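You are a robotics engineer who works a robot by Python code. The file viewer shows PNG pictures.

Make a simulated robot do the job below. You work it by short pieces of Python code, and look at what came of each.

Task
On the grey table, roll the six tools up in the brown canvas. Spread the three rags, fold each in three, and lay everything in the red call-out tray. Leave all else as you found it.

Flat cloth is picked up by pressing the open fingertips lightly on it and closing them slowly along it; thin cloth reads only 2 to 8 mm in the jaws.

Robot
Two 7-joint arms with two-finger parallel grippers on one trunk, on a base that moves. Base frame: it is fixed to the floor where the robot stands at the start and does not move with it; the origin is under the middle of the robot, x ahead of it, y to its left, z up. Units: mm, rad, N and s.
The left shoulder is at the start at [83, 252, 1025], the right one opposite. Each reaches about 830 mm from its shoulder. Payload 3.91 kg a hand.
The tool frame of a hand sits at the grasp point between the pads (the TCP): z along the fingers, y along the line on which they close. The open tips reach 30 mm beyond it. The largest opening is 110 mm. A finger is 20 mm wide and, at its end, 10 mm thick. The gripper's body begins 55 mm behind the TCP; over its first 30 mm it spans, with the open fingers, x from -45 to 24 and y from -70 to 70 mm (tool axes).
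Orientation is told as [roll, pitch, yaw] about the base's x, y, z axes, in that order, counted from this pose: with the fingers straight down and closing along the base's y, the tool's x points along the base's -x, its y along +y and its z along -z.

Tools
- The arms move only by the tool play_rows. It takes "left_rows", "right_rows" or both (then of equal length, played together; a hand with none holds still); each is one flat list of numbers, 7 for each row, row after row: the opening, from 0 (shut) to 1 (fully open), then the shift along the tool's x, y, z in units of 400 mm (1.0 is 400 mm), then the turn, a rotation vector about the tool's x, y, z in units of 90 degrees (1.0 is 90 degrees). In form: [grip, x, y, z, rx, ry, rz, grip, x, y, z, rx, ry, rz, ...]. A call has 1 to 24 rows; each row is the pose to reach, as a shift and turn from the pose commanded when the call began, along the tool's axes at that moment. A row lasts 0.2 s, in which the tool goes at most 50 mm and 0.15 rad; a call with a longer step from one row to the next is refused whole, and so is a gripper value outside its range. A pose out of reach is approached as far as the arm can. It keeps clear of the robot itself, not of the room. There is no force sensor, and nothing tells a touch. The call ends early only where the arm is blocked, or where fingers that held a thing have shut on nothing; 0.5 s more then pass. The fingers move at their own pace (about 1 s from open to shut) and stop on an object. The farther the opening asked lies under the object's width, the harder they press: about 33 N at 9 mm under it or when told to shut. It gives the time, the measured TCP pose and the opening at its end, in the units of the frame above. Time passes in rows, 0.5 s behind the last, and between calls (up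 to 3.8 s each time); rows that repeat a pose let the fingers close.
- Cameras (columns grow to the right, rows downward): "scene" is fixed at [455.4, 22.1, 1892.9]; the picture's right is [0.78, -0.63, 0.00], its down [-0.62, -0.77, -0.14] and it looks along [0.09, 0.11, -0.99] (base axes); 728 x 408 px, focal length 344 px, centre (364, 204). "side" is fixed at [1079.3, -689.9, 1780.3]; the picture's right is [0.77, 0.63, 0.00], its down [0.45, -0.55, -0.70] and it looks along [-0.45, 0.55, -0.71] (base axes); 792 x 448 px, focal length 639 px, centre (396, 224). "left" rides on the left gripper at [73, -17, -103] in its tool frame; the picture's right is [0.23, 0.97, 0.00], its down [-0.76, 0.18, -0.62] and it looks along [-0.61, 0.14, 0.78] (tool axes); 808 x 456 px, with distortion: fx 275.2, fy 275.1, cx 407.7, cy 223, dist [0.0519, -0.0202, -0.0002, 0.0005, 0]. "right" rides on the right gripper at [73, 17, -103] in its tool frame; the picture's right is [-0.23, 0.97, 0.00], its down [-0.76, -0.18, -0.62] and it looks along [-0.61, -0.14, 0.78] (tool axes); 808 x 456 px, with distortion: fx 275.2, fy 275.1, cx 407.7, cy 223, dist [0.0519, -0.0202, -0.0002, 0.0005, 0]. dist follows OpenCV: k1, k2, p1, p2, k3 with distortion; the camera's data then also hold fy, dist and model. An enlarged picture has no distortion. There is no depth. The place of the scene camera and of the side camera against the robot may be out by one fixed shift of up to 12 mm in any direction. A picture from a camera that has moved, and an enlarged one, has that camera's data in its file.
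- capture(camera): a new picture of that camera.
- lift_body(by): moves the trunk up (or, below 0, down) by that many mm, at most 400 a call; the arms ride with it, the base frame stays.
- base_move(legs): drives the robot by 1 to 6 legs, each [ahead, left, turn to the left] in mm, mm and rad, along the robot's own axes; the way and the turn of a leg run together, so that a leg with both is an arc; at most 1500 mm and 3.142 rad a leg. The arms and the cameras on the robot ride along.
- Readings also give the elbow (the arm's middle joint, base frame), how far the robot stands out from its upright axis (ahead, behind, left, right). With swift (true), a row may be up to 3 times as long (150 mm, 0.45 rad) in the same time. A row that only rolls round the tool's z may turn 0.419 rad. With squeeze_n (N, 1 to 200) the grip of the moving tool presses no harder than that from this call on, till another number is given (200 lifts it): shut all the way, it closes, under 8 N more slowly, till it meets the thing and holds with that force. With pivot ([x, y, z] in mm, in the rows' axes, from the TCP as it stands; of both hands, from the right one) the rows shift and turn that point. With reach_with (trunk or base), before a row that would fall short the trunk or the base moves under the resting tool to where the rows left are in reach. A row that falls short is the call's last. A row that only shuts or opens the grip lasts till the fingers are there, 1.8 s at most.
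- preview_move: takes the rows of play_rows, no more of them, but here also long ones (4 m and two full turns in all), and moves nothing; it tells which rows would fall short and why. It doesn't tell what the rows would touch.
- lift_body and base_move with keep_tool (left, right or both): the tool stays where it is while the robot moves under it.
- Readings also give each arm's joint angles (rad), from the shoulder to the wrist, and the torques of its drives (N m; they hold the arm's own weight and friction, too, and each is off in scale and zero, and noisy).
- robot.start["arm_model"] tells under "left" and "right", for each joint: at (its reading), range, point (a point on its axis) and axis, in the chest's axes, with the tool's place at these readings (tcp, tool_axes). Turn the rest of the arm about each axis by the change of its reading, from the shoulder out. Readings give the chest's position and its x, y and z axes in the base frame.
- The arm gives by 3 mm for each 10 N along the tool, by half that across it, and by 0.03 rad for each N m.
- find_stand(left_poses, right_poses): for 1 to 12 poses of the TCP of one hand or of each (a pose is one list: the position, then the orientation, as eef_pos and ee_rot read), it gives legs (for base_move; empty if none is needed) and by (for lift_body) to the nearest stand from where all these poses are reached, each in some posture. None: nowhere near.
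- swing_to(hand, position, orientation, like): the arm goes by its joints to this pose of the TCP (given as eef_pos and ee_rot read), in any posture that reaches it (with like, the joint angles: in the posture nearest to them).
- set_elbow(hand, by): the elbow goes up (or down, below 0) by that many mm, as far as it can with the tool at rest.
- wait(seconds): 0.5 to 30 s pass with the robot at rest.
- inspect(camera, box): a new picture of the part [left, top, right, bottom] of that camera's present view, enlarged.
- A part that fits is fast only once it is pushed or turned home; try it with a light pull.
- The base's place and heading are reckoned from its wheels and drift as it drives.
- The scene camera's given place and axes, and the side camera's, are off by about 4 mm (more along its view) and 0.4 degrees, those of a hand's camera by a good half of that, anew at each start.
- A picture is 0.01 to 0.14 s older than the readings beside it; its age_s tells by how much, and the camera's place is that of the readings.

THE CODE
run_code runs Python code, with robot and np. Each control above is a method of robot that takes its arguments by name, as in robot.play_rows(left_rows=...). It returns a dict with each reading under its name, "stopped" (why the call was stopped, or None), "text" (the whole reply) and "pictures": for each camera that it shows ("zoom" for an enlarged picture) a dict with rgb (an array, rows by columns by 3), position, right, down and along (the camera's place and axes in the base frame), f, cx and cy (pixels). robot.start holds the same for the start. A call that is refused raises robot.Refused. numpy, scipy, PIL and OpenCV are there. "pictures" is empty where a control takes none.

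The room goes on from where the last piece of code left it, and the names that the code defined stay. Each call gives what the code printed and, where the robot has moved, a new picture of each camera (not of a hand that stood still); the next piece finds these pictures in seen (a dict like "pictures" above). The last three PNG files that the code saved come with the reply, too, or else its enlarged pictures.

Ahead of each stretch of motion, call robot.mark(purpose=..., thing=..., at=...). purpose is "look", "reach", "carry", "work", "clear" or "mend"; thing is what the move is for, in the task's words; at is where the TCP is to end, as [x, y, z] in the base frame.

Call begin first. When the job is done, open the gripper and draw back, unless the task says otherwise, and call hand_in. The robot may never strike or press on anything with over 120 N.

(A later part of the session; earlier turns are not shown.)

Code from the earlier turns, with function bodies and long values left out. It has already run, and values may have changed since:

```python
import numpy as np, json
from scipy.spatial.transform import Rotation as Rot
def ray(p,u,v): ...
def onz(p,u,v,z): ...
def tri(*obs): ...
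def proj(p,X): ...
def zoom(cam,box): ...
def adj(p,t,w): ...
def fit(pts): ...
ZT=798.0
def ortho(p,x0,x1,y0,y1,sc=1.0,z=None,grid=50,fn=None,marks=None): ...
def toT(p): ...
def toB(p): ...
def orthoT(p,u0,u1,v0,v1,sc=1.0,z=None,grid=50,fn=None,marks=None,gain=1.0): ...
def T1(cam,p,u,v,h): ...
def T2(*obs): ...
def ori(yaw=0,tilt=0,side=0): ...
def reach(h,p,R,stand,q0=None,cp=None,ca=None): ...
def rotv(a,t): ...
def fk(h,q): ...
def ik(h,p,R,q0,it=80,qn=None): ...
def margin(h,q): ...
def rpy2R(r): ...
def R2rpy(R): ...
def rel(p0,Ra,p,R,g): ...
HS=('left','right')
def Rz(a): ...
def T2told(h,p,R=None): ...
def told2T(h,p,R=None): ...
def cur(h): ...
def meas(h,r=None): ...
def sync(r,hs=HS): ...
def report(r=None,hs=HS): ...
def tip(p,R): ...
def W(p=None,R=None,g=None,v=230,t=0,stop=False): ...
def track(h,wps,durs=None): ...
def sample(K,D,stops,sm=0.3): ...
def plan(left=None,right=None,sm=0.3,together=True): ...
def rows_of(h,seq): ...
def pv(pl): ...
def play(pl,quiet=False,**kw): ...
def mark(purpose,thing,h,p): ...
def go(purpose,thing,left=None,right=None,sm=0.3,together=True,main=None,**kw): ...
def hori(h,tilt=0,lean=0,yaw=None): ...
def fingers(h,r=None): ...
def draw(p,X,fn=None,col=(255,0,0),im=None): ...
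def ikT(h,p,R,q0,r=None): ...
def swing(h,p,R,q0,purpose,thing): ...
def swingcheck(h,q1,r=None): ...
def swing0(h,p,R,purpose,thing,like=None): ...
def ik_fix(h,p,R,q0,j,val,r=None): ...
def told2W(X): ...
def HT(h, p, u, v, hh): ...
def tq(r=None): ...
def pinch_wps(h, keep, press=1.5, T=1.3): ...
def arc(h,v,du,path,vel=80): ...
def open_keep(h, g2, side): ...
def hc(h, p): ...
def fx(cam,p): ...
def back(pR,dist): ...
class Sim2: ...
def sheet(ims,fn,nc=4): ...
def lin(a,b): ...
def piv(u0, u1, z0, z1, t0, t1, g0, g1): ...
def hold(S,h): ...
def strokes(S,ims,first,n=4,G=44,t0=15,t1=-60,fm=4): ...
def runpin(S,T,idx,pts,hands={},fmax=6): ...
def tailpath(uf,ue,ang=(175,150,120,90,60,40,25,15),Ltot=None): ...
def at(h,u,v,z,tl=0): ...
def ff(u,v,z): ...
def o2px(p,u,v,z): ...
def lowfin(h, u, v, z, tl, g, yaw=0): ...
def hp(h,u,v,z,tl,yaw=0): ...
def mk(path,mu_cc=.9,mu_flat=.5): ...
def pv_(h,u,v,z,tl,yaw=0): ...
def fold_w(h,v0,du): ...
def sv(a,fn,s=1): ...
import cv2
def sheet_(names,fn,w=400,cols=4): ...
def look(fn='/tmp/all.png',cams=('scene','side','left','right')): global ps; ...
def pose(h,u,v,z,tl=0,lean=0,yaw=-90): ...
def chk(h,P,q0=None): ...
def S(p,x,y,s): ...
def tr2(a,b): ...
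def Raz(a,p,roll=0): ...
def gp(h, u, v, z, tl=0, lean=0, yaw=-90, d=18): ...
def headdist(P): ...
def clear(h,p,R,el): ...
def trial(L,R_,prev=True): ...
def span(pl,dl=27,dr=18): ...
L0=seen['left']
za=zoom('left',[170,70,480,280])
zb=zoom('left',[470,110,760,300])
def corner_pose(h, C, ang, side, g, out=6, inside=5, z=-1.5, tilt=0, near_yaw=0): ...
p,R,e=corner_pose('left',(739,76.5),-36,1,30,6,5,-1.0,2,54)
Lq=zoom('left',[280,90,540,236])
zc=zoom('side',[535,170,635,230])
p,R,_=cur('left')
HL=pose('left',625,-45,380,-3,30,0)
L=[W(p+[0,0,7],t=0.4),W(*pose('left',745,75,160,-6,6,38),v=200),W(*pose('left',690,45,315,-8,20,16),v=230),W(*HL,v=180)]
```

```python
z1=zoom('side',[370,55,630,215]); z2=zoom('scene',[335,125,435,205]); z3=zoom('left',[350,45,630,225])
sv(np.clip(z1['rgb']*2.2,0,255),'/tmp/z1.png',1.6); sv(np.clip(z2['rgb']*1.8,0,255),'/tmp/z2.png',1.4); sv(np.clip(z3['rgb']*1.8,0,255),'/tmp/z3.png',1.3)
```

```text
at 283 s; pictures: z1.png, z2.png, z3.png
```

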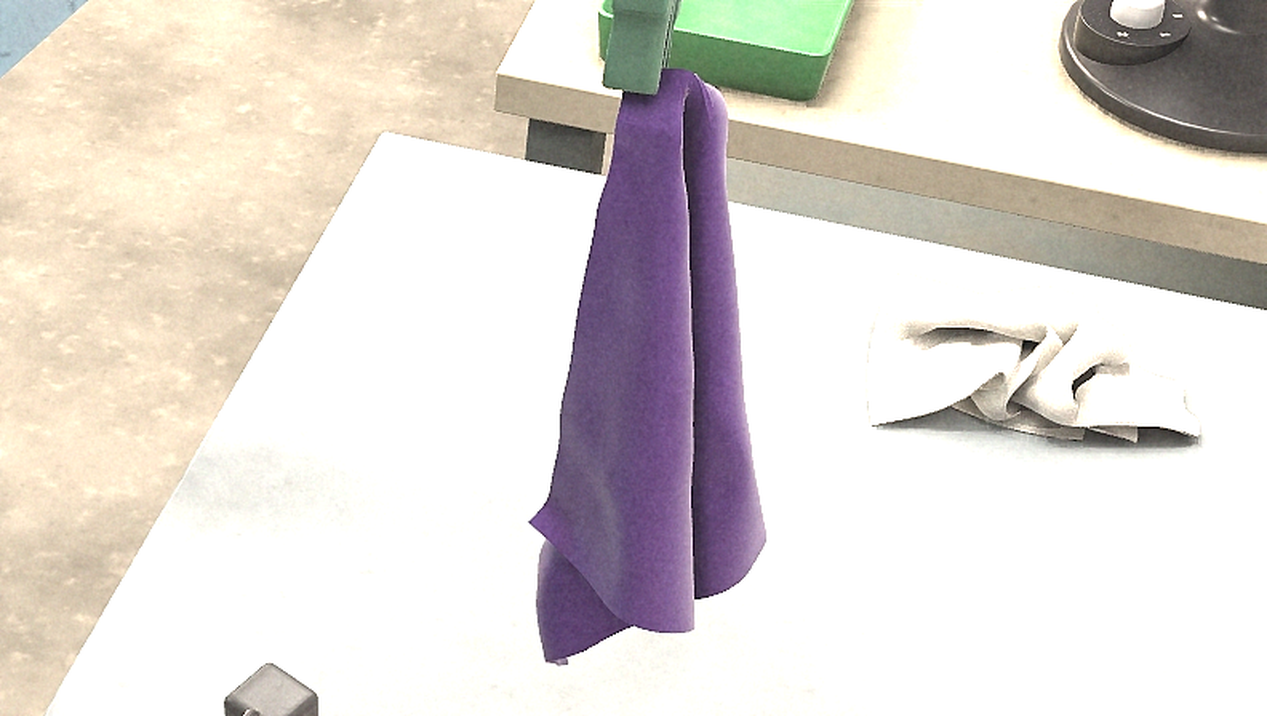

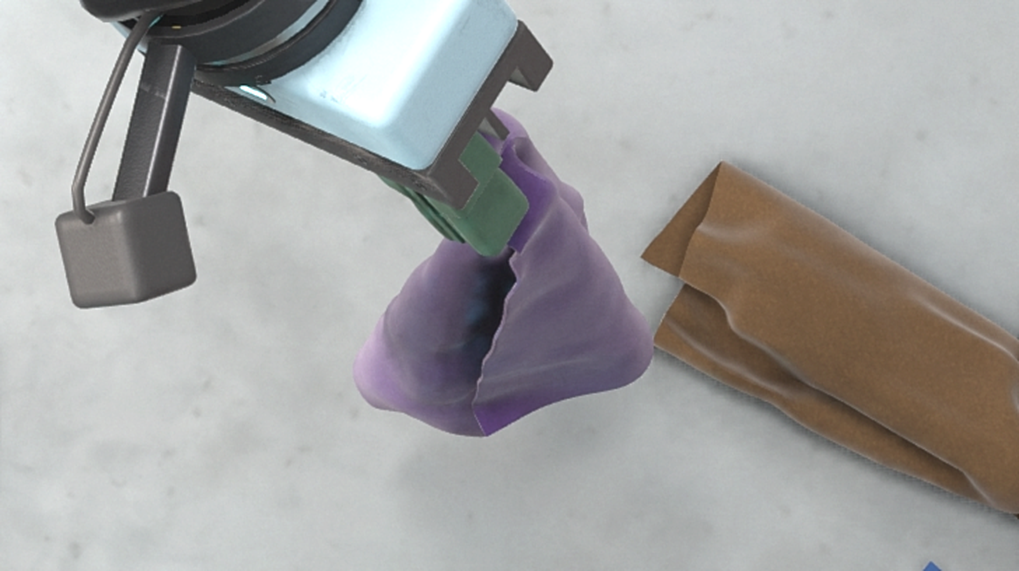

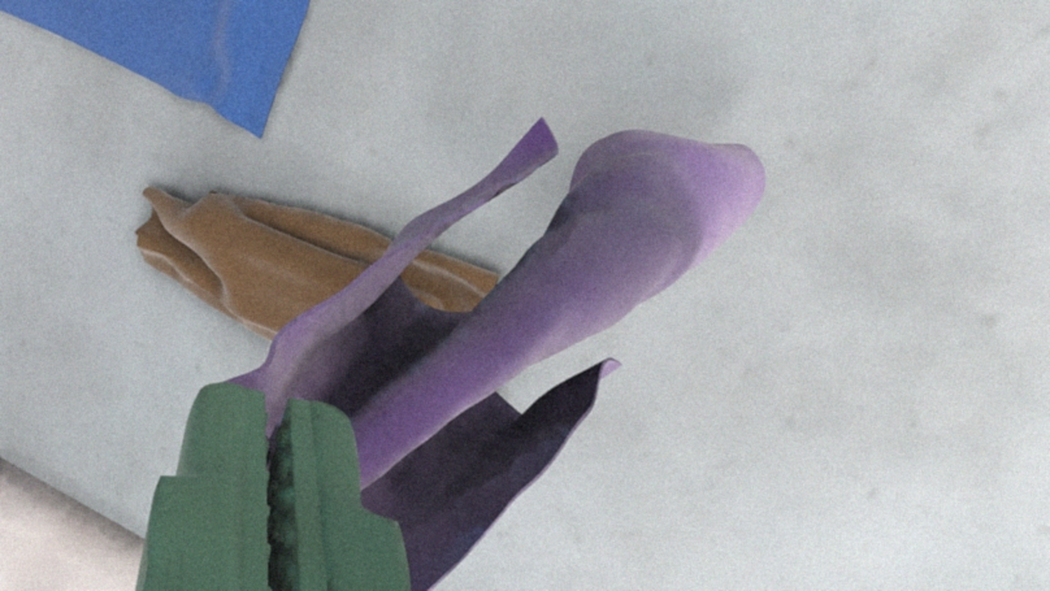

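```python
A=lambda x,y:('side',z1,x/1.6,y/1.6); B=lambda x,y:('scene',z2,x/1.4,y/1.4); Cc=lambda x,y:('left',z3,x/1.3,y/1.3)
print('C',tr2(A(529,521),B(486,436)),tr2(A(529,521),Cc(543,118)))
print('edge up',tr2(A(551,495),B(476,398)),tr2(A(551,495),Cc(495,170)), tr2(A(562,415),B(495,340)))
print('bottom edge',tr2(A(575,572),B(540,405)),tr2(A(615,615),B(600,390)),tr2(A(693,630),B(652,350)))
print('body',tr2(A(538,590),B(420,422)),tr2(A(538,590),Cc(640,130)),tr2(B(356,370),Cc(765,180)),tr2(B(470,435),Cc(575,165)))
print('other corner',tr2(Cc(621,362),A(700,560)), [told2T('left',onz(z3,621/1.3,362/1.3,ZT+h)).round() for h in (120,150,180)])
for h in (100,130,160,190): print(h,told2T('left',onz(z3,575/1.3,165/1.3,ZT+h)).round(),told2T('left',onz(z3,640/1.3,130/1.3,ZT+h)).round(),told2T('left',onz(z3,545/1.3,235/1.3,ZT+h)).round(),T1('side',z1,540/1.6,560/1.6,h).round())
```

```text
C (array([607., -64., 179.]), array([0., 0.])) (array([607., -63., 177.]), array([0., 0.]))
edge up (array([615., -55., 188.]), array([1.2, 1.2])) (array([618., -67., 199.]), array([2.3, 2.3])) (array([621., -55., 235.]), array([7.1, 7.1]))
bottom edge (array([632., -75., 165.]), array([0.2, 0.2])) (array([652., -90., 160.]), array([2., 2.])) (array([681., -97., 165.]), array([7.8, 7.8]))
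body (array([610., -35., 115.]), array([0.5, 0.5])) (array([611., -41., 120.]), array([0.4, 0.4])) (array([622.,   4.,  71.]), array([0.7, 0.7])) (array([619., -55., 136.]), array([6.3, 6.3]))
other corner (array([679., -11., 136.]), array([4.1, 4.1])) [array([689., -10., 919.]), array([678.,  -9., 949.]), array([667.,  -7., 979.])]
100 [633. -61. 899.] [614. -43. 899.] [661. -61. 899.] [601.   2. 898.]
130 [626. -56. 929.] [609. -40. 929.] [652. -56. 929.] [608. -32. 928.]
160 [620. -51. 959.] [604. -36. 959.] [644. -51. 959.] [614. -66. 958.]
190 [613. -45. 989.] [599. -32. 989.] [635. -46. 989.] [ 621. -100.  988.]
at 283 s; pictures: none, as the robot has not moved
```

```python
p,R,_=cur('left'); apex=p+30*R[:,2]; M=Rz(np.radians(70)); ap2=np.array([662,-48,apex[2]])
R2=M@R; Cn=ap2+M@(np.array([607,-63.5,ZT+178])-apex); print(Cn-[0,0,ZT])
Rg=Raz(45,22); pre=Cn-Rg@np.array([-20,-5,85]); print(pre)
L=[W(tip(ap2,R2),R2)]; R_=[W(pre,Rg,g=28,v=170)]
trial(L,R_,False)
go('reach','second corner of the purple rag',L,R_,main='right',squeeze_n=30)
```

```text
[673.23 -71.24 178.  ]
[ 626.33 -125.21 1026.39]
11 
left margin (0.24, 6) head (52, 5) err 0 q [ 2.72  0.45 -1.28  1.45  1.64 -1.77  2.26]
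right margin (0.35, 4) head (85, 4) err 0 q [ 2.07  0.47 -1.22  2.12 -2.41  1.1   0.97]
t=286.1 left at [ 647.5  -43.8 1205.1] err [0.1 0.4 1.2] rot 0.001 grip 2.3 q [ 2.79  0.46 -1.39  1.44  1.71 -1.7   2.25] (0.18, 1) elb [ 428.  214. 1212.]
t=286.1 right at [ 625.7 -126.3 1027.1] err [-0.7 -1.1  0.7] rot 0.004 grip 28.1 q [ 2.31  0.52 -1.47  2.13 -2.4   0.94  1.17] (0.39, 4) elb [ 490. -559. 1068.]
at 286 s; pictures: scene, right, left, side
```

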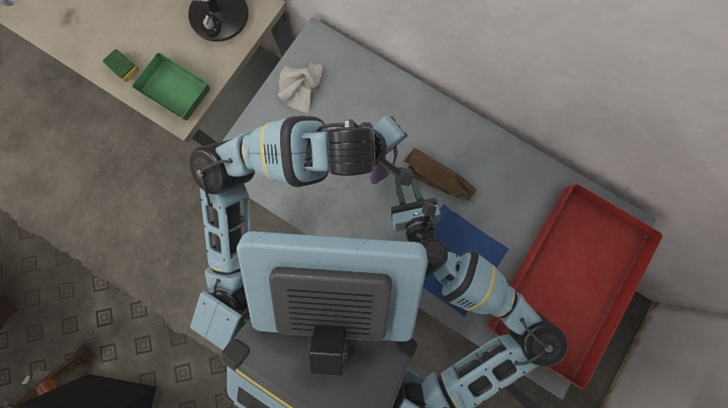

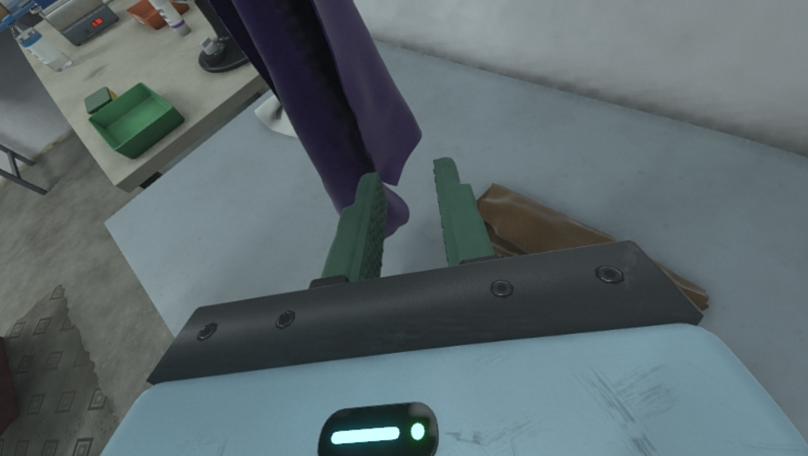

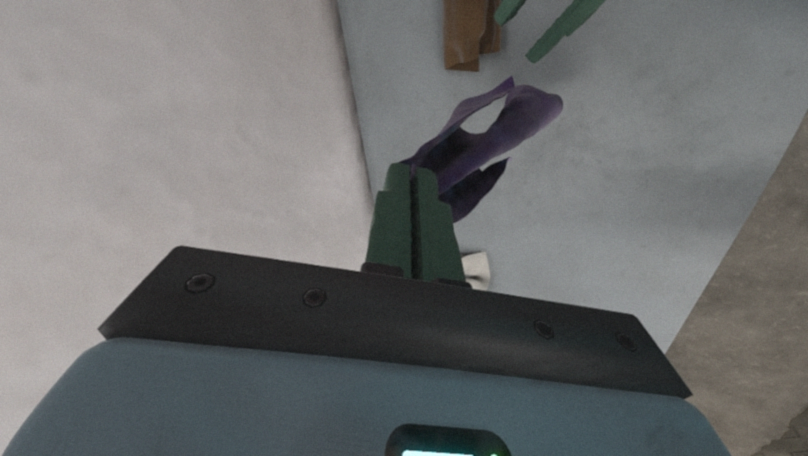

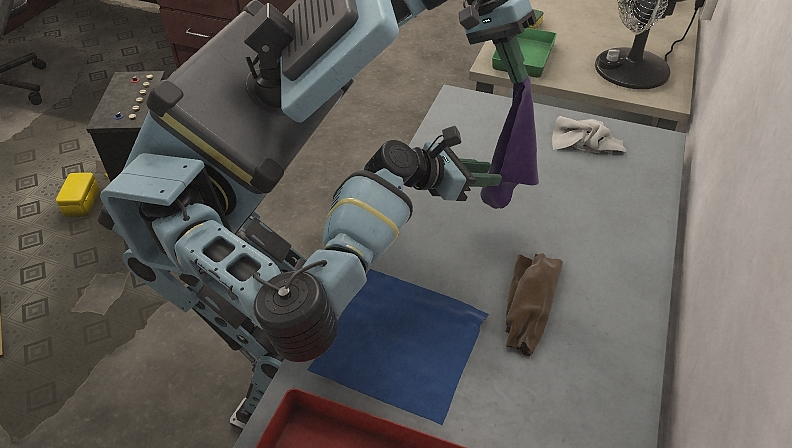

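```python
Rq=zoom('right',[230,0,590,203]); z1=zoom('side',[400,55,640,225]); z2=zoom('scene',[350,125,450,215])
sv(np.clip(z1['rgb']*1.9,0,255),'/tmp/z1.png',1.4); sv(np.clip(z2['rgb']*1.7,0,255),'/tmp/z2.png',1.4); sv(np.clip(Rq['rgb']*2.2,0,255),'/tmp/z3.png',1.3)
```

```text
at 287 s; pictures: z1.png, z2.png, z3.png
```

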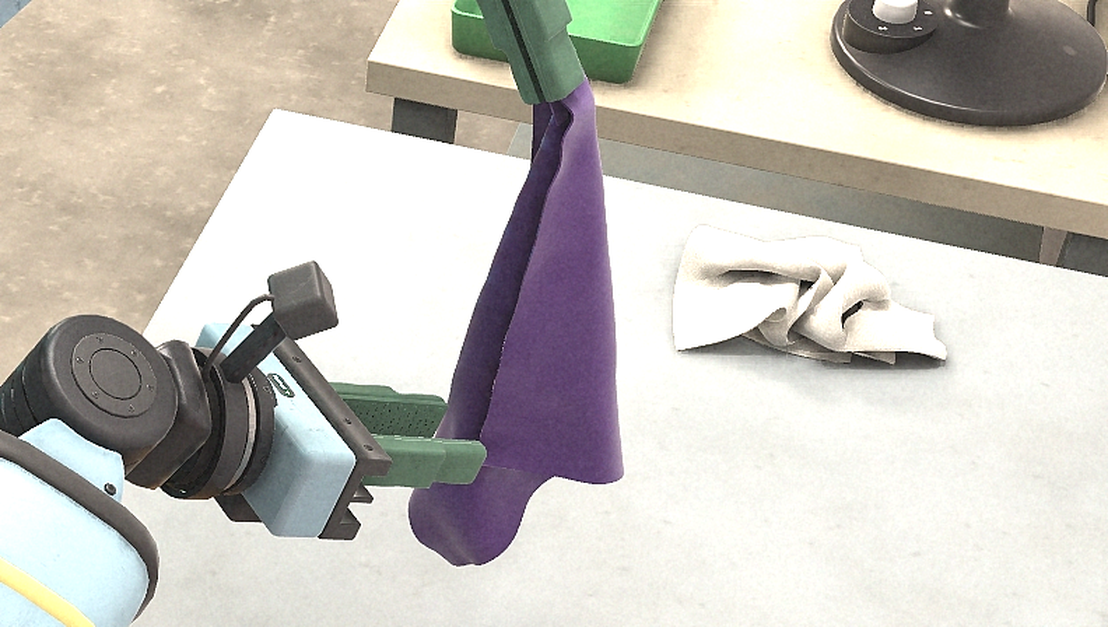

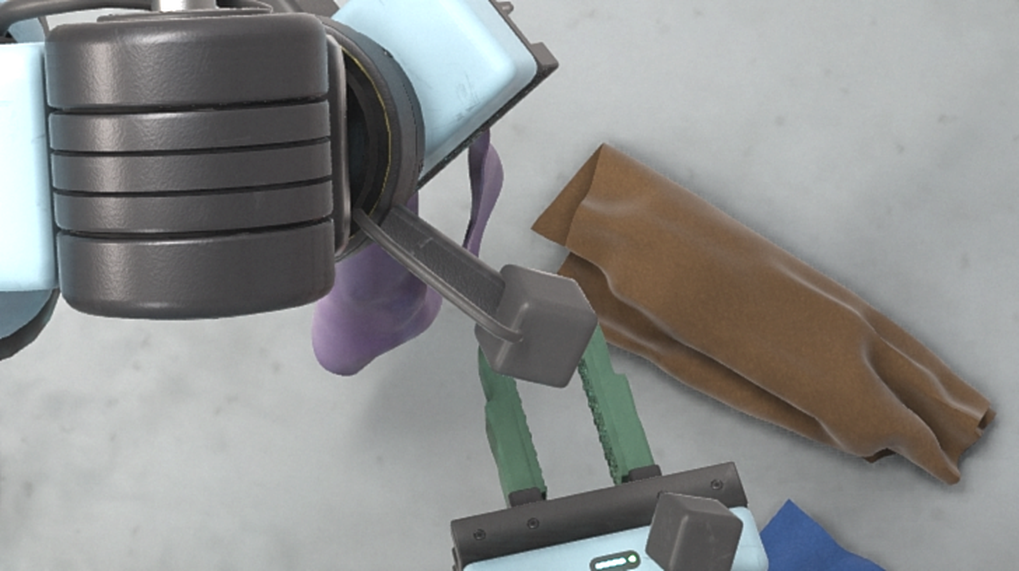

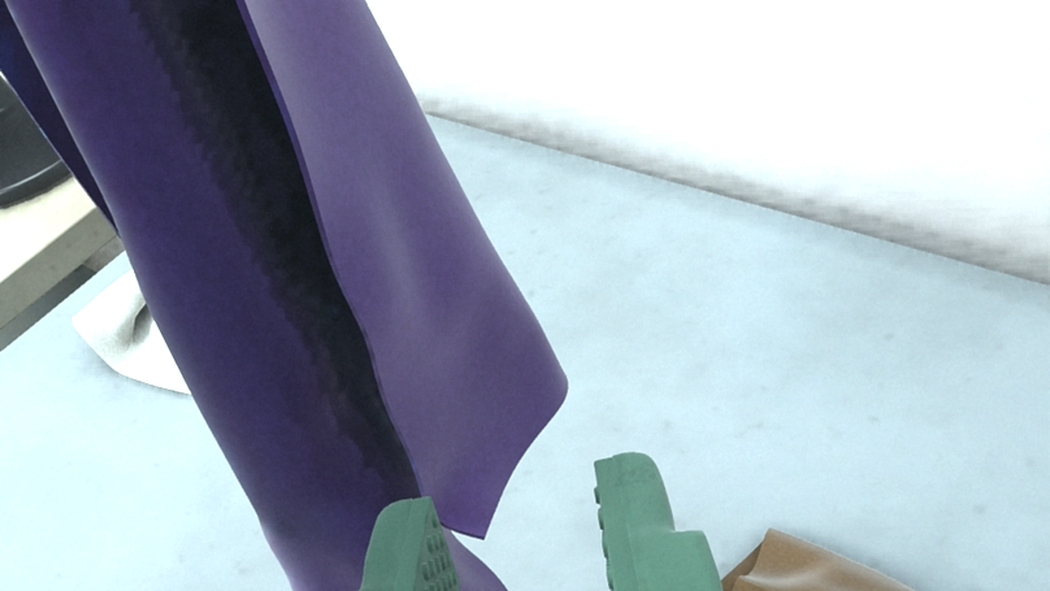

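```python
z3=zoom('left',[420,0,620,135]); sv(np.clip(z3['rgb']*2.0,0,255),'/tmp/z3.png',1.4)
def ray(cam,pic,x,y):
    c=fx(cam,pic); q=onz(c,x,y,np.array(c['position'])[2]-100); o=np.array(c['position'],float)
    if cam in HS: o,q=told2T(cam,o),told2T(cam,q)
    else: o,q=toT(o),toT(q)
    d=q-o; return o,d/np.linalg.norm(d)
def meet(*rs):
    A_=sum(np.eye(3)-np.outer(d,d) for o,d in rs); b=sum((np.eye(3)-np.outer(d,d))@o for o,d in rs); X=np.linalg.solve(A_,b)
    return X,max(np.linalg.norm(np.cross(X-o,d)) for o,d in rs)
def curve(r1,cam,pic,pts):   # where a ray meets a curve seen in another picture
    pts=np.array(pts,float); ts=np.linspace(0,len(pts)-1,120); P=np.c_[np.interp(ts,range(len(pts)),pts[:,0]),np.interp(ts,range(len(pts)),pts[:,1])]
    return min((meet(r1,ray(cam,pic,*p)) for p in P),key=lambda a:a[1])
p,R=meas('right'); tool=lambda X:(R.T@(X-p)).round(1)
edge=np.array([(245,0),(290,130),(330,260),(370,350),(385,405),(418,480),(435,522),(485,539)])/1.3
for a in [(500,355),(490,400),(482,438)]:
    X,e=curve(ray('side',z1,a[0]/1.4,a[1]/1.4),'right',Rq,edge); print('edge',(X-[0,0,ZT]).round(),round(e,1),tool(X))
bot=np.array([(485,539),(515,470),(567,385)])/1.3
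for a in [(490,466),(550,476),(620,480)]:
    X,e=curve(ray('side',z1,a[0]/1.4,a[1]/1.4),'right',Rq,bot); print('bottom',(X-[0,0,ZT]).round(),round(e,1),tool(X))
X,e=meet(ray('left',seen['left'],512,76),ray('right',Rq,485/1.3,539/1.3)); print('corner',(X-[0,0,ZT]).round(),e,tool(X))
```

```text
Traceback (most recent call last):
  File "code138", line 17, in <module>
    X,e=curve(ray('side',z1,a[0]/1.4,a[1]/1.4),'right',Rq,edge); print('edge',(X-[0,0,ZT]).round(),round(e,1),tool(X))
              ~~~^^^^^^^^^^^^^^^^^^^^^^^^^^^^^
  File "code138", line 4, in ray
    c=fx(cam,pic); q=onz(c,x,y,np.array(c['position'])[2]-100); o=np.array(c['position'],float)
                     ~~~^^^^^^^^^^^^^^^^^^^^^^^^^^^^^^^^^^^^^^
  File "code2", line 14, in onz
    o,d=ray(p,u,v); return o+d*(z-o[2])/d[2]
        ~~~^^^^^^^
TypeError: ray() missing 1 required positional argument: 'y'
at 287 s; pictures: z3.png
```

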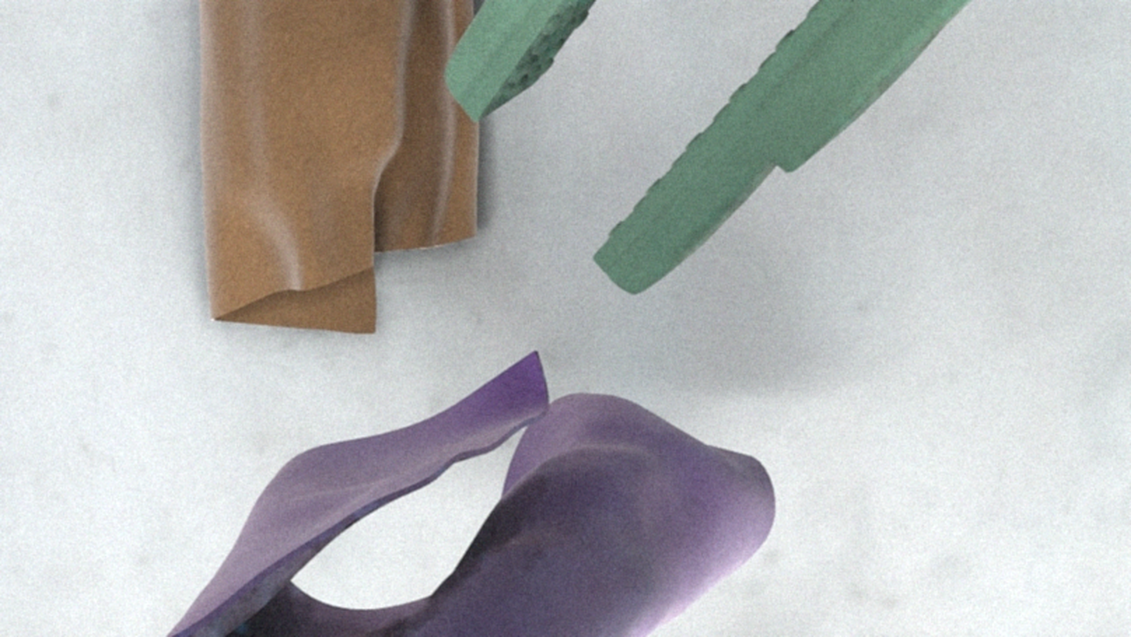

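```python
def ray(p,u,v):
    f=p['f']; fy=p.get('fy',f)
    if p.get('dist') is not None and np.any(np.array(p['dist'])!=0):
        K=np.array([[f,0,p['cx']],[0,fy,p['cy']],[0,0,1.]]); x,y=cv2.undistortPoints(np.array([[[u,v]]],float),K,np.array(p['dist'],float))[0,0]
    else: x,y=(u-p['cx'])/f,(v-p['cy'])/fy
    d=np.array(p['along'])+x*np.array(p['right'])+y*np.array(p['down']); return np.array(p['position'],float),d/np.linalg.norm(d)
def rayT(cam,pic,x,y):
    o,d=ray(fx(cam,pic),x,y); q=o+100*d
    o,q=(told2T(cam,o),told2T(cam,q)) if cam in HS else (toT(o),toT(q))
    d=q-o; return o,d/np.linalg.norm(d)
def curve(r1,cam,pic,pts):
    pts=np.array(pts,float); ts=np.linspace(0,len(pts)-1,120); P=np.c_[np.interp(ts,range(len(pts)),pts[:,0]),np.interp(ts,range(len(pts)),pts[:,1])]
    return min((meet(r1,rayT(cam,pic,*p)) for p in P),key=lambda a:a[1])
print('check',HT('left',L0,755,195,1).round(),'(was 741 221)',proj(fx('left',L0),np.array([onz(fx('left',L0),755,195,ZT)])))
for a in [(500,355),(490,400),(482,438)]:
    X,e=curve(rayT('side',z1,a[0]/1.4,a[1]/1.4),'right',Rq,edge); print('edge',(X-[0,0,ZT]).round(),round(e,1),tool(X))
bot=np.array([(485,539),(515,470),(567,385)])/1.3
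for a in [(490,466),(550,476),(620,480)]:
    X,e=curve(rayT('side',z1,a[0]/1.4,a[1]/1.4),'right',Rq,bot); print('bottom',(X-[0,0,ZT]).round(),round(e,1),tool(X))
X,e=meet(rayT('left',z3,537/1.4,351/1.4),rayT('right',Rq,485/1.3,539/1.3)); print('corner',(X-[0,0,ZT]).round(),e,tool(X))
X,e=curve(rayT('left',z3,549/1.4,408/1.4),'right',Rq,edge); print('kink',(X-[0,0,ZT]).round(),e,tool(X))
X,e=meet(rayT('left',z3,594/1.4,258/1.4),rayT('right',Rq,430/1.3,497/1.3)); print('L finger inner top',e,tool(X))
```

```text
check [741. 221. 799.] (was 741 221) [[754.98 194.98]]
edge [658. -76. 250.] 0.2 [ 41.4 -13.2  46.4]
edge [656. -74. 220.] 0.2 [ 13.4 -15.2  57.3]
edge [655. -74. 195.] 0.1 [-10.7 -15.9  66. ]
bottom [664. -93. 194.] 0.0 [-14.    3.5  59.9]
bottom [693. -81. 186.] 0.1 [-10.3  15.4  89.8]
bottom [723. -54. 163.] 5.8 [-16.   18.  135.9]
corner [662. -75. 163.] 2.4868787033773816 [-38.6 -10.3  82.2]
kink [657. -64. 169.] 2.137717629309544 [-31.4 -21.7  83.7]
L finger inner top 2.7290161246770706 [ -2.3 -10.7  38.9]
at 287 s; pictures: none, as the robot has not moved
```

```python
p,R,_=cur('right'); q1=p+R@np.array([-4,-4,22]); q=p+R@np.array([-6,-3,58])
go('reach','second corner of the purple rag',right=[W(q1,g=41,v=90),W(q,g=41,v=90,stop=True),W(q,g=0,t=0.6,stop=True)],squeeze_n=30)
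Rq=zoom('right',[230,0,590,203]); z1=zoom('side',[400,55,640,225]); z3=zoom('left',[400,20,620,190])
sv(np.clip(z1['rgb']*1.9,0,255),'/tmp/z1.png',1.2); sv(np.clip(Rq['rgb']*2.2,0,255),'/tmp/z3.png',1.2); sv(np.clip(z3['rgb']*2.0,0,255),'/tmp/z2.png',1.2)
```

```text
t=290.0 right at [660.5 -87.6 998.7] err [-0.1 -0.9 -0.4] rot 0.008 grip 1.9 q [ 2.25  0.4  -1.51  1.96 -2.48  0.88  1.15] (0.38, 5) elb [ 507. -520. 1049.]
at 290 s; pictures: scene, right, side, z1.png, z3.png, z2.png
```

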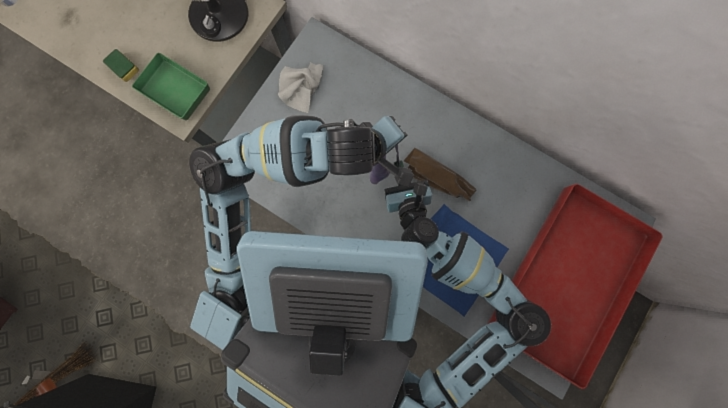

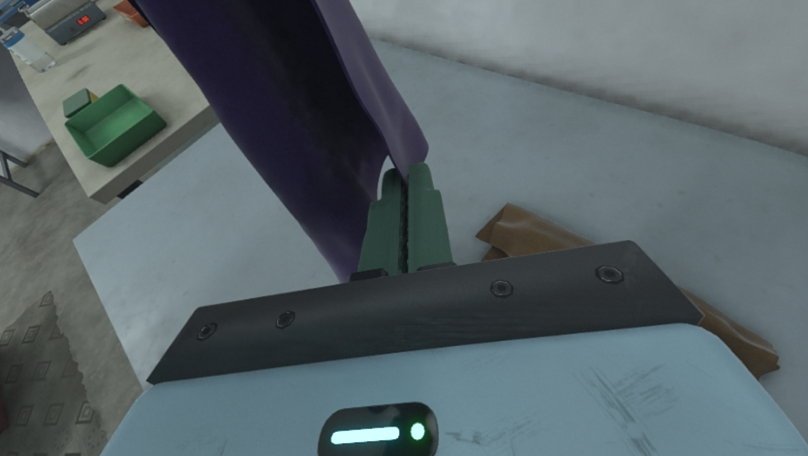

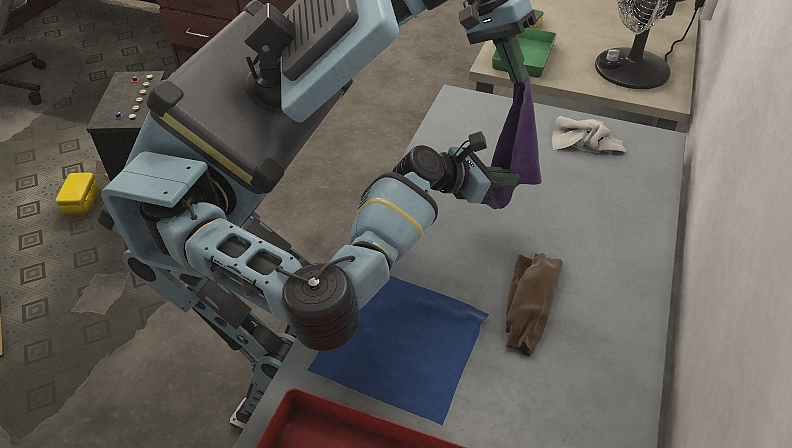

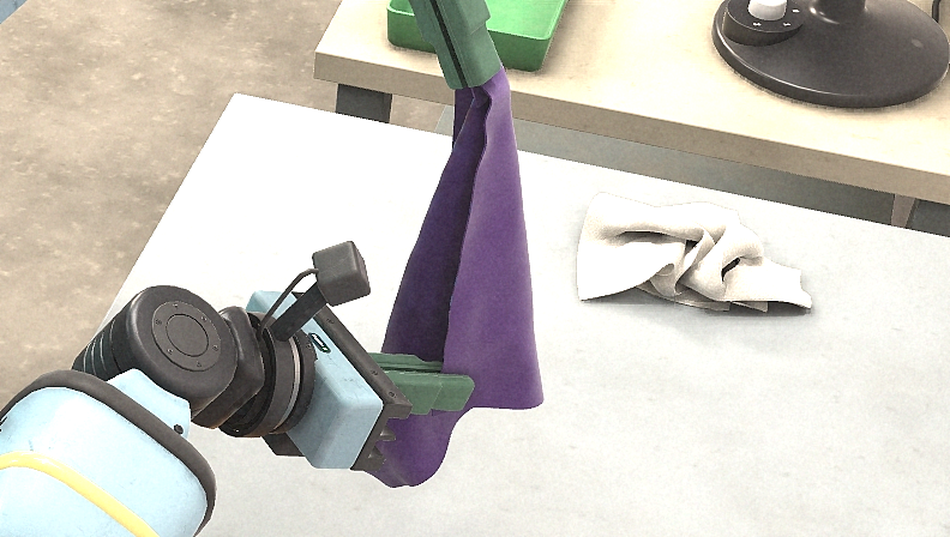

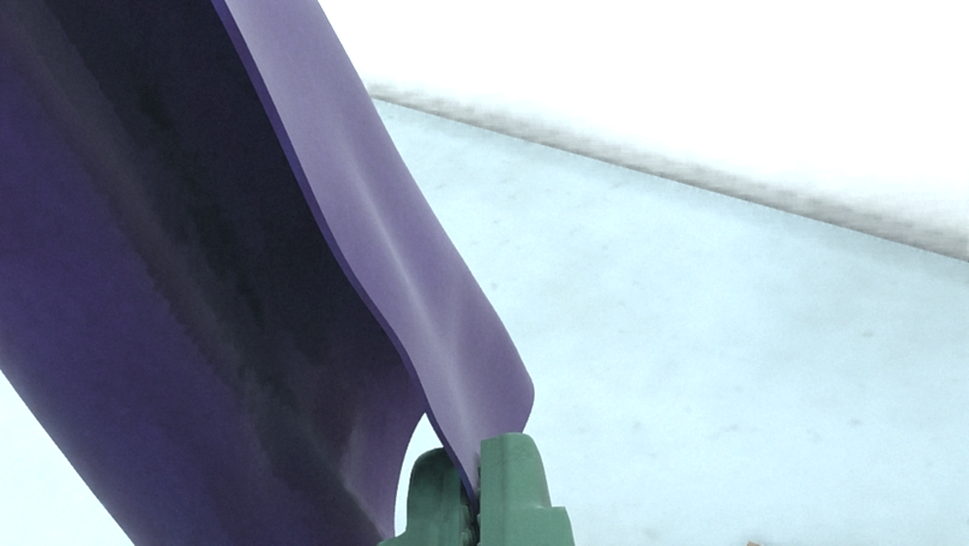

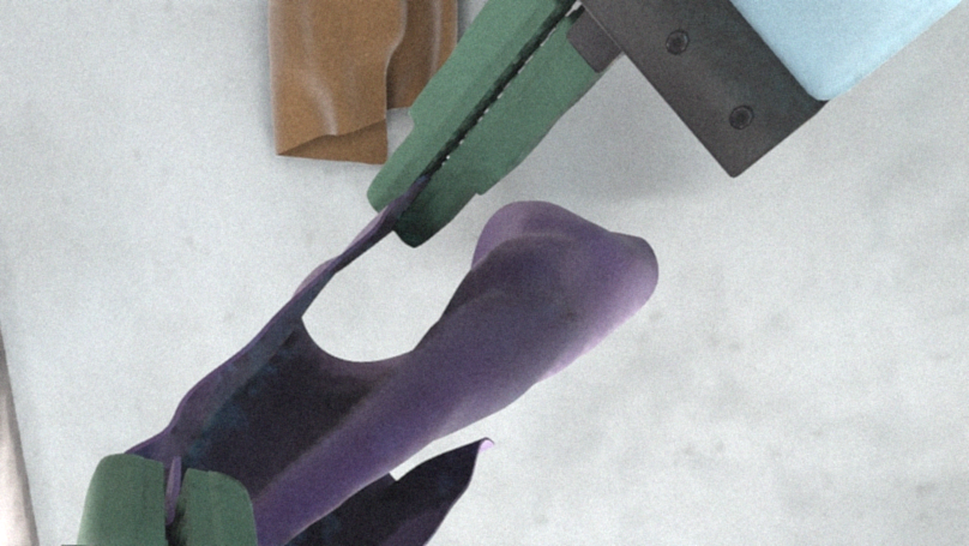

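```python
pl_t=cur('left')[0]+27*cur('left')[1][:,2]; pr_t=cur('right')[0]+18*cur('right')[1][:,2]; print(pl_t,pr_t,np.linalg.norm(pl_t-pr_t))
L1=[W(*gp('left',668,22,335,-25,12,35,27)),W(*gp('left',672,62,262,-15,5,0,27))]
R1_=[W(*gp('right',675,-118,228,-36,24,-97)),W(*gp('right',680,-128,262,-22,4,-90))]
pl=trial(L1,R1_,False); print(span(pl))
go('work','purple rag, spread',L1,R1_,squeeze_n=30)
```

```text
[ 660.54  -47.61 1180.59] [672.45 -74.85 992.35] 190.57451996722105
13 
left margin (0.25, 1) head (54, 5) err 0 q [ 2.6   0.71 -1.45  1.55  1.75 -1.73  0.86]
right margin (0.37, 1) head (25, 5) err 0 q [ 2.6   0.09 -1.46  1.28 -1.54  1.63 -0.36]
[187. 180. 174. 170. 169. 169. 173. 174. 172. 173. 178. 186. 190.]
t=293.4 left at [ 665.1   66.  1086. ] err [0.1 1.7 0. ] rot 0.007 grip 2.1 q [ 2.56  0.71 -1.4   1.55  1.73 -1.76  0.87] (0.25, 6) elb [ 427.  287. 1134.]
t=293.4 right at [ 672.4 -130.  1076.5] err [-0.9 -0.8 -0.1] rot 0.003 grip 1.9 q [ 2.72  0.09 -1.64  1.29 -1.37  1.5  -0.37] (0.25, 1) elb [ 475. -419. 1196.]
at 293 s; pictures: scene, right, left, side
```

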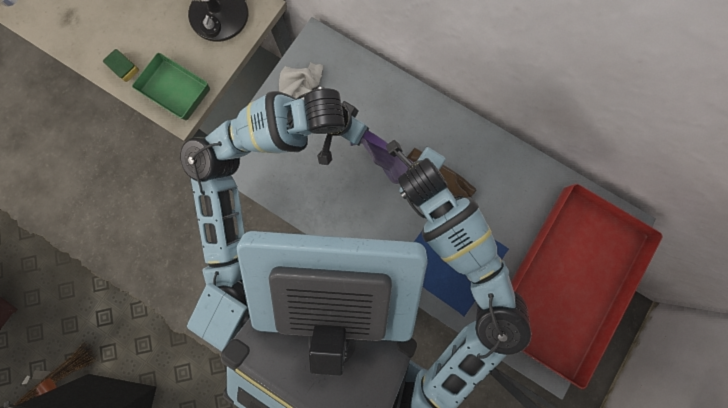

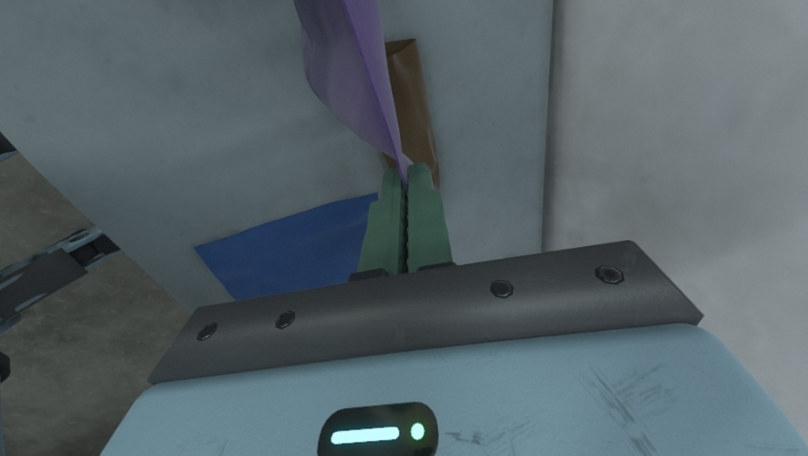

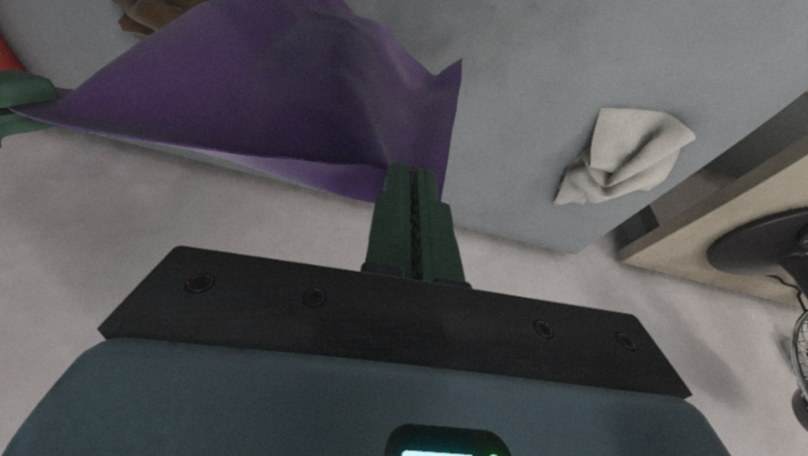

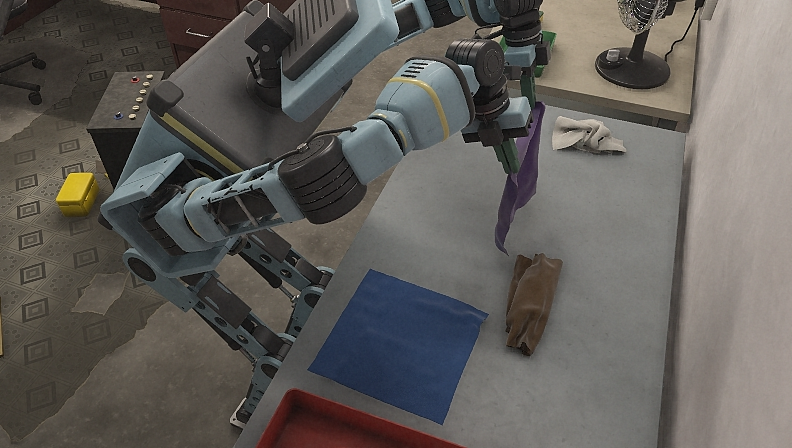

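```python
L=[W(*gp('left',664,60,228,-12,3,0,27),v=150),W(*gp('left',596,42,168,-5,0,0,27),v=150),W(*gp('left',512,28,84,0,0,0,27),v=150),W(*gp('left',456,24,28,0,0,0,27),v=130),W(*gp('left',436,24,6,0,0,0,27),v=80)]
R_=[W(*gp('right',676,-131,226,-20,6,-90),v=150),W(*gp('right',608,-150,168,-14,6,-90),v=150),W(*gp('right',524,-165,88,-8,2,-90),v=150),W(*gp('right',468,-169,36,-8,0,-90),v=130),W(*gp('right',450,-169,18,-8,0,-90),v=80)]
pl=trial(L,R_,True); print(span(pl))
print(tr2(('side',seen['side'],517,208),('left',seen['left'],462,59)),[T1('side',seen['side'],507,255,h).round() for h in (0,20,40,60)])
```

```text
15 every row is in reach
left margin (0.03, 4) head (146, 4) err 0 q [ 2.25  0.88 -1.68  2.48  1.56 -1.5   1.58]
right margin (0.31, 4) head (30, 5) err 0 q [ 2.34  0.21 -1.71  2.21 -1.63  1.45  0.44]
[191. 191. 192. 192. 192. 193. 193. 193. 193. 193. 193. 194. 194. 194. 194.]
(array([697.,  91., -19.]), array([19.9, 19.9])) [array([695., -91., 798.]), array([ 697., -109.,  818.]), array([ 699., -128.,  838.]), array([ 701., -146.,  858.])]
at 296 s; pictures: scene, side
```

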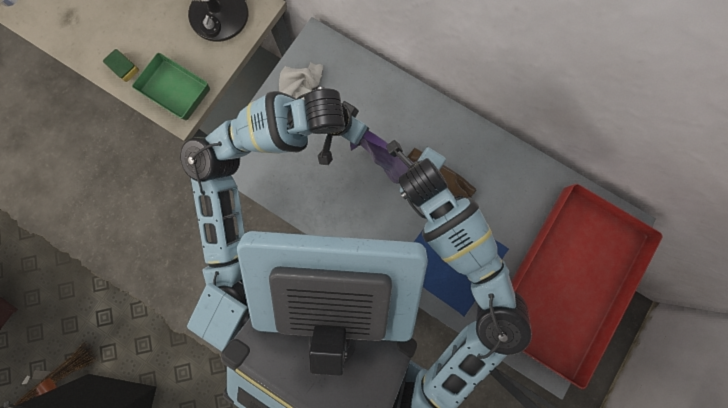

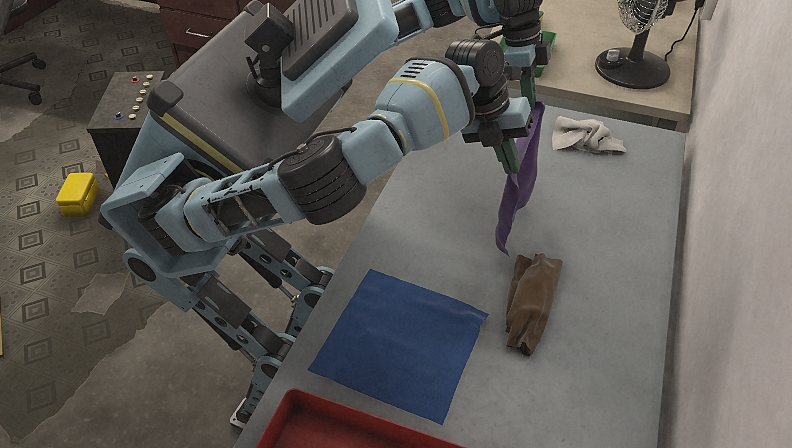

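```python
L=[W(*gp('left',664,60,228,-12,3,0,27),v=150),W(*gp('left',596,42,168,-5,0,0,27),v=150),W(*gp('left',512,28,84,3,0,0,27),v=150),W(*gp('left',456,24,28,8,0,0,27),v=130),W(*gp('left',436,24,7,9,0,0,27),v=80)]
go('work','purple rag, spread',L,R_,squeeze_n=30)
z1=zoom('side',[370,170,530,300]); z2=zoom('scene',[290,140,430,260])
sv(np.hstack([orthoT(fx('scene',z2),400,740,-220,120,2.2,z=ZT+2,grid=20,gain=1.7),orthoT(fx('side',z1),400,740,-220,120,2.2,z=ZT+2,grid=20,gain=1.7)]),'/tmp/o.png')
```

```text
t=299.4 left at [440.1  23.4 833.1] err [-0.1 -0.6  1.4] rot 0.005 grip 2.1 q [ 2.2   0.87 -1.62  2.37  1.71 -1.54  1.48] (0.15, 4) elb [ 413.  327. 1032.]
t=299.4 right at [ 447.  -169.8  835.1] err [-0.4 -0.8  1.3] rot 0.008 grip 1.9 q [ 2.51  0.18 -1.84  2.21 -1.55  1.27  0.44] (0.3, 4) elb [ 506. -450. 1126.]
at 299 s; pictures: scene, right, left, side, o.png
```

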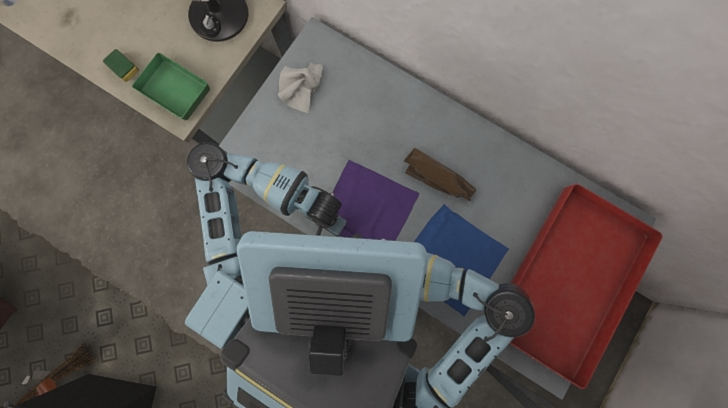

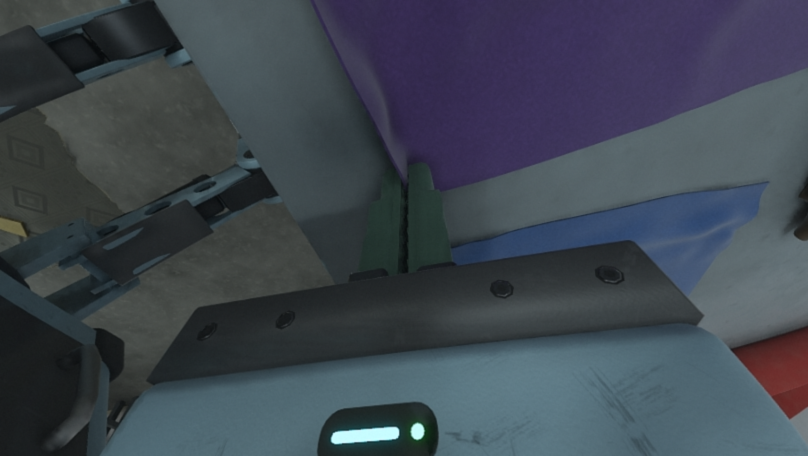

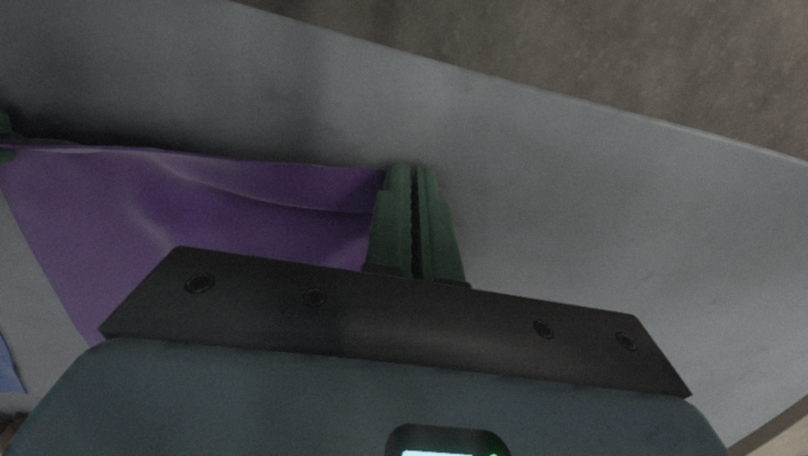

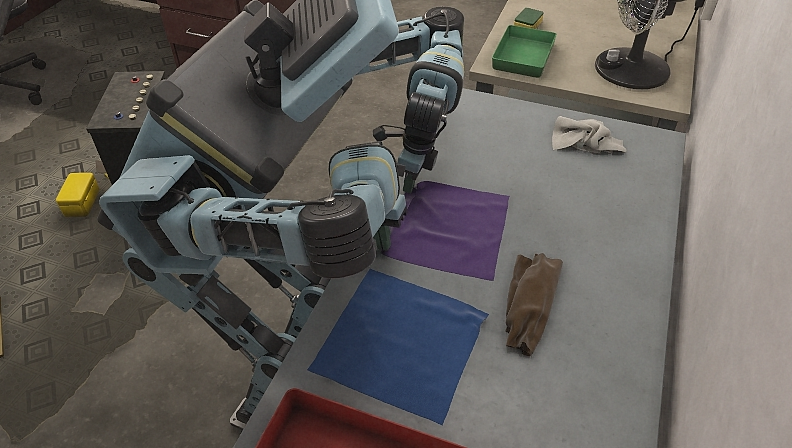

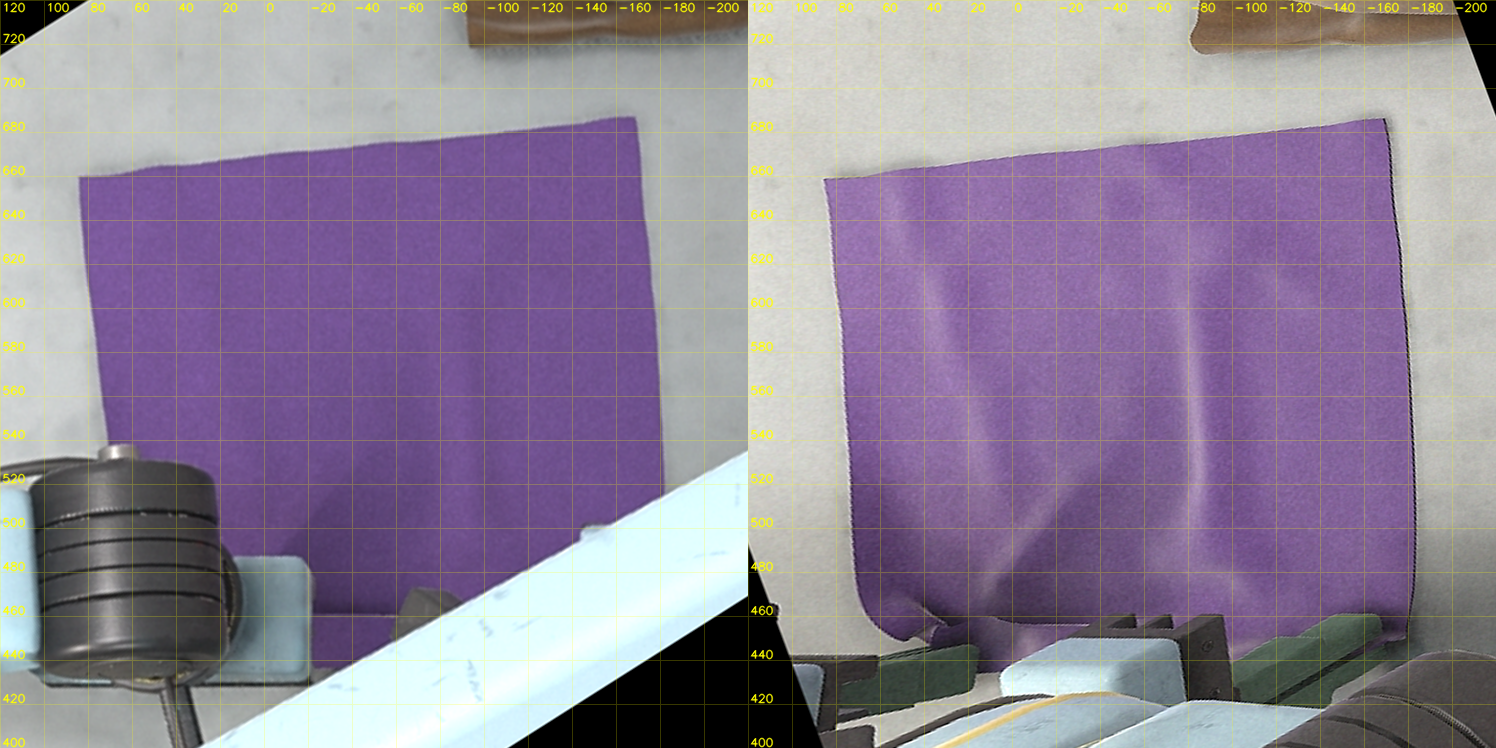

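```python
L=[W(*pose('left',418,27,-1,11,0,0),t=0.5,stop=True),W(*pose('left',417,48,-1,11,0,0),g=42,t=0.9,stop=True),W(*pose('left',430,62,50,12,0,3),v=160)]
R_=[W(*gp('right',440,-169,18,-8,0,-90),t=0.5,stop=True),W(*gp('right',440,-169,20,-8,0,-90),g=26,t=0.9,stop=True),W(*pose('right',445,-180,55,-6,4,-90),v=160)]
trial(L,R_,False)
go('clear','purple rag',L,R_,squeeze_n=30,sm=0.2)
L=[W(*pose('left',580,190,100,4,0,52),g=38),W(*pose('left',738,300,70,0,0,112),g=36)]
R_=[W(*pose('right',520,-240,120,-6,24,-90),g=30),W(*pose('right',590,-290,150,-8,45,-90),g=30)]
trial(L,R_,True)
```

```text
14 
left margin (0.1, 4) head (184, 4) err 0 q [ 2.34  1.   -1.62  2.36  1.9  -1.61  1.41]
right margin (0.25, 4) head (56, 5) err 0 q [ 2.38  0.31 -1.58  2.26 -1.5   1.46  0.39]
t=302.4 left at [435.9  61.3 878.1] err [-0.4 -0.7  0.8] rot 0.007 grip 41.8 q [ 2.27  1.   -1.54  2.36  1.9  -1.65  1.42] (0.15, 4) elb [ 381.  355. 1048.]
t=302.4 right at [ 440.9 -183.   883.6] err [-1.  -0.9  0.8] rot 0.003 grip 25.8 q [ 2.57  0.3  -1.73  2.26 -1.42  1.27  0.37] (0.25, 4) elb [ 491. -489. 1146.]
15 every row is in reach
left margin (0.18, 4) head (187, 4) err 0 q [ 2.33  0.79 -1.69  0.92  1.67 -1.64  2.07]
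right margin (0.23, 4) head (52, 5) err 0 q [ 2.01  0.99 -1.12  2.03 -1.21  1.15 -0.6 ]
at 302 s; pictures: scene, right, left, side
```

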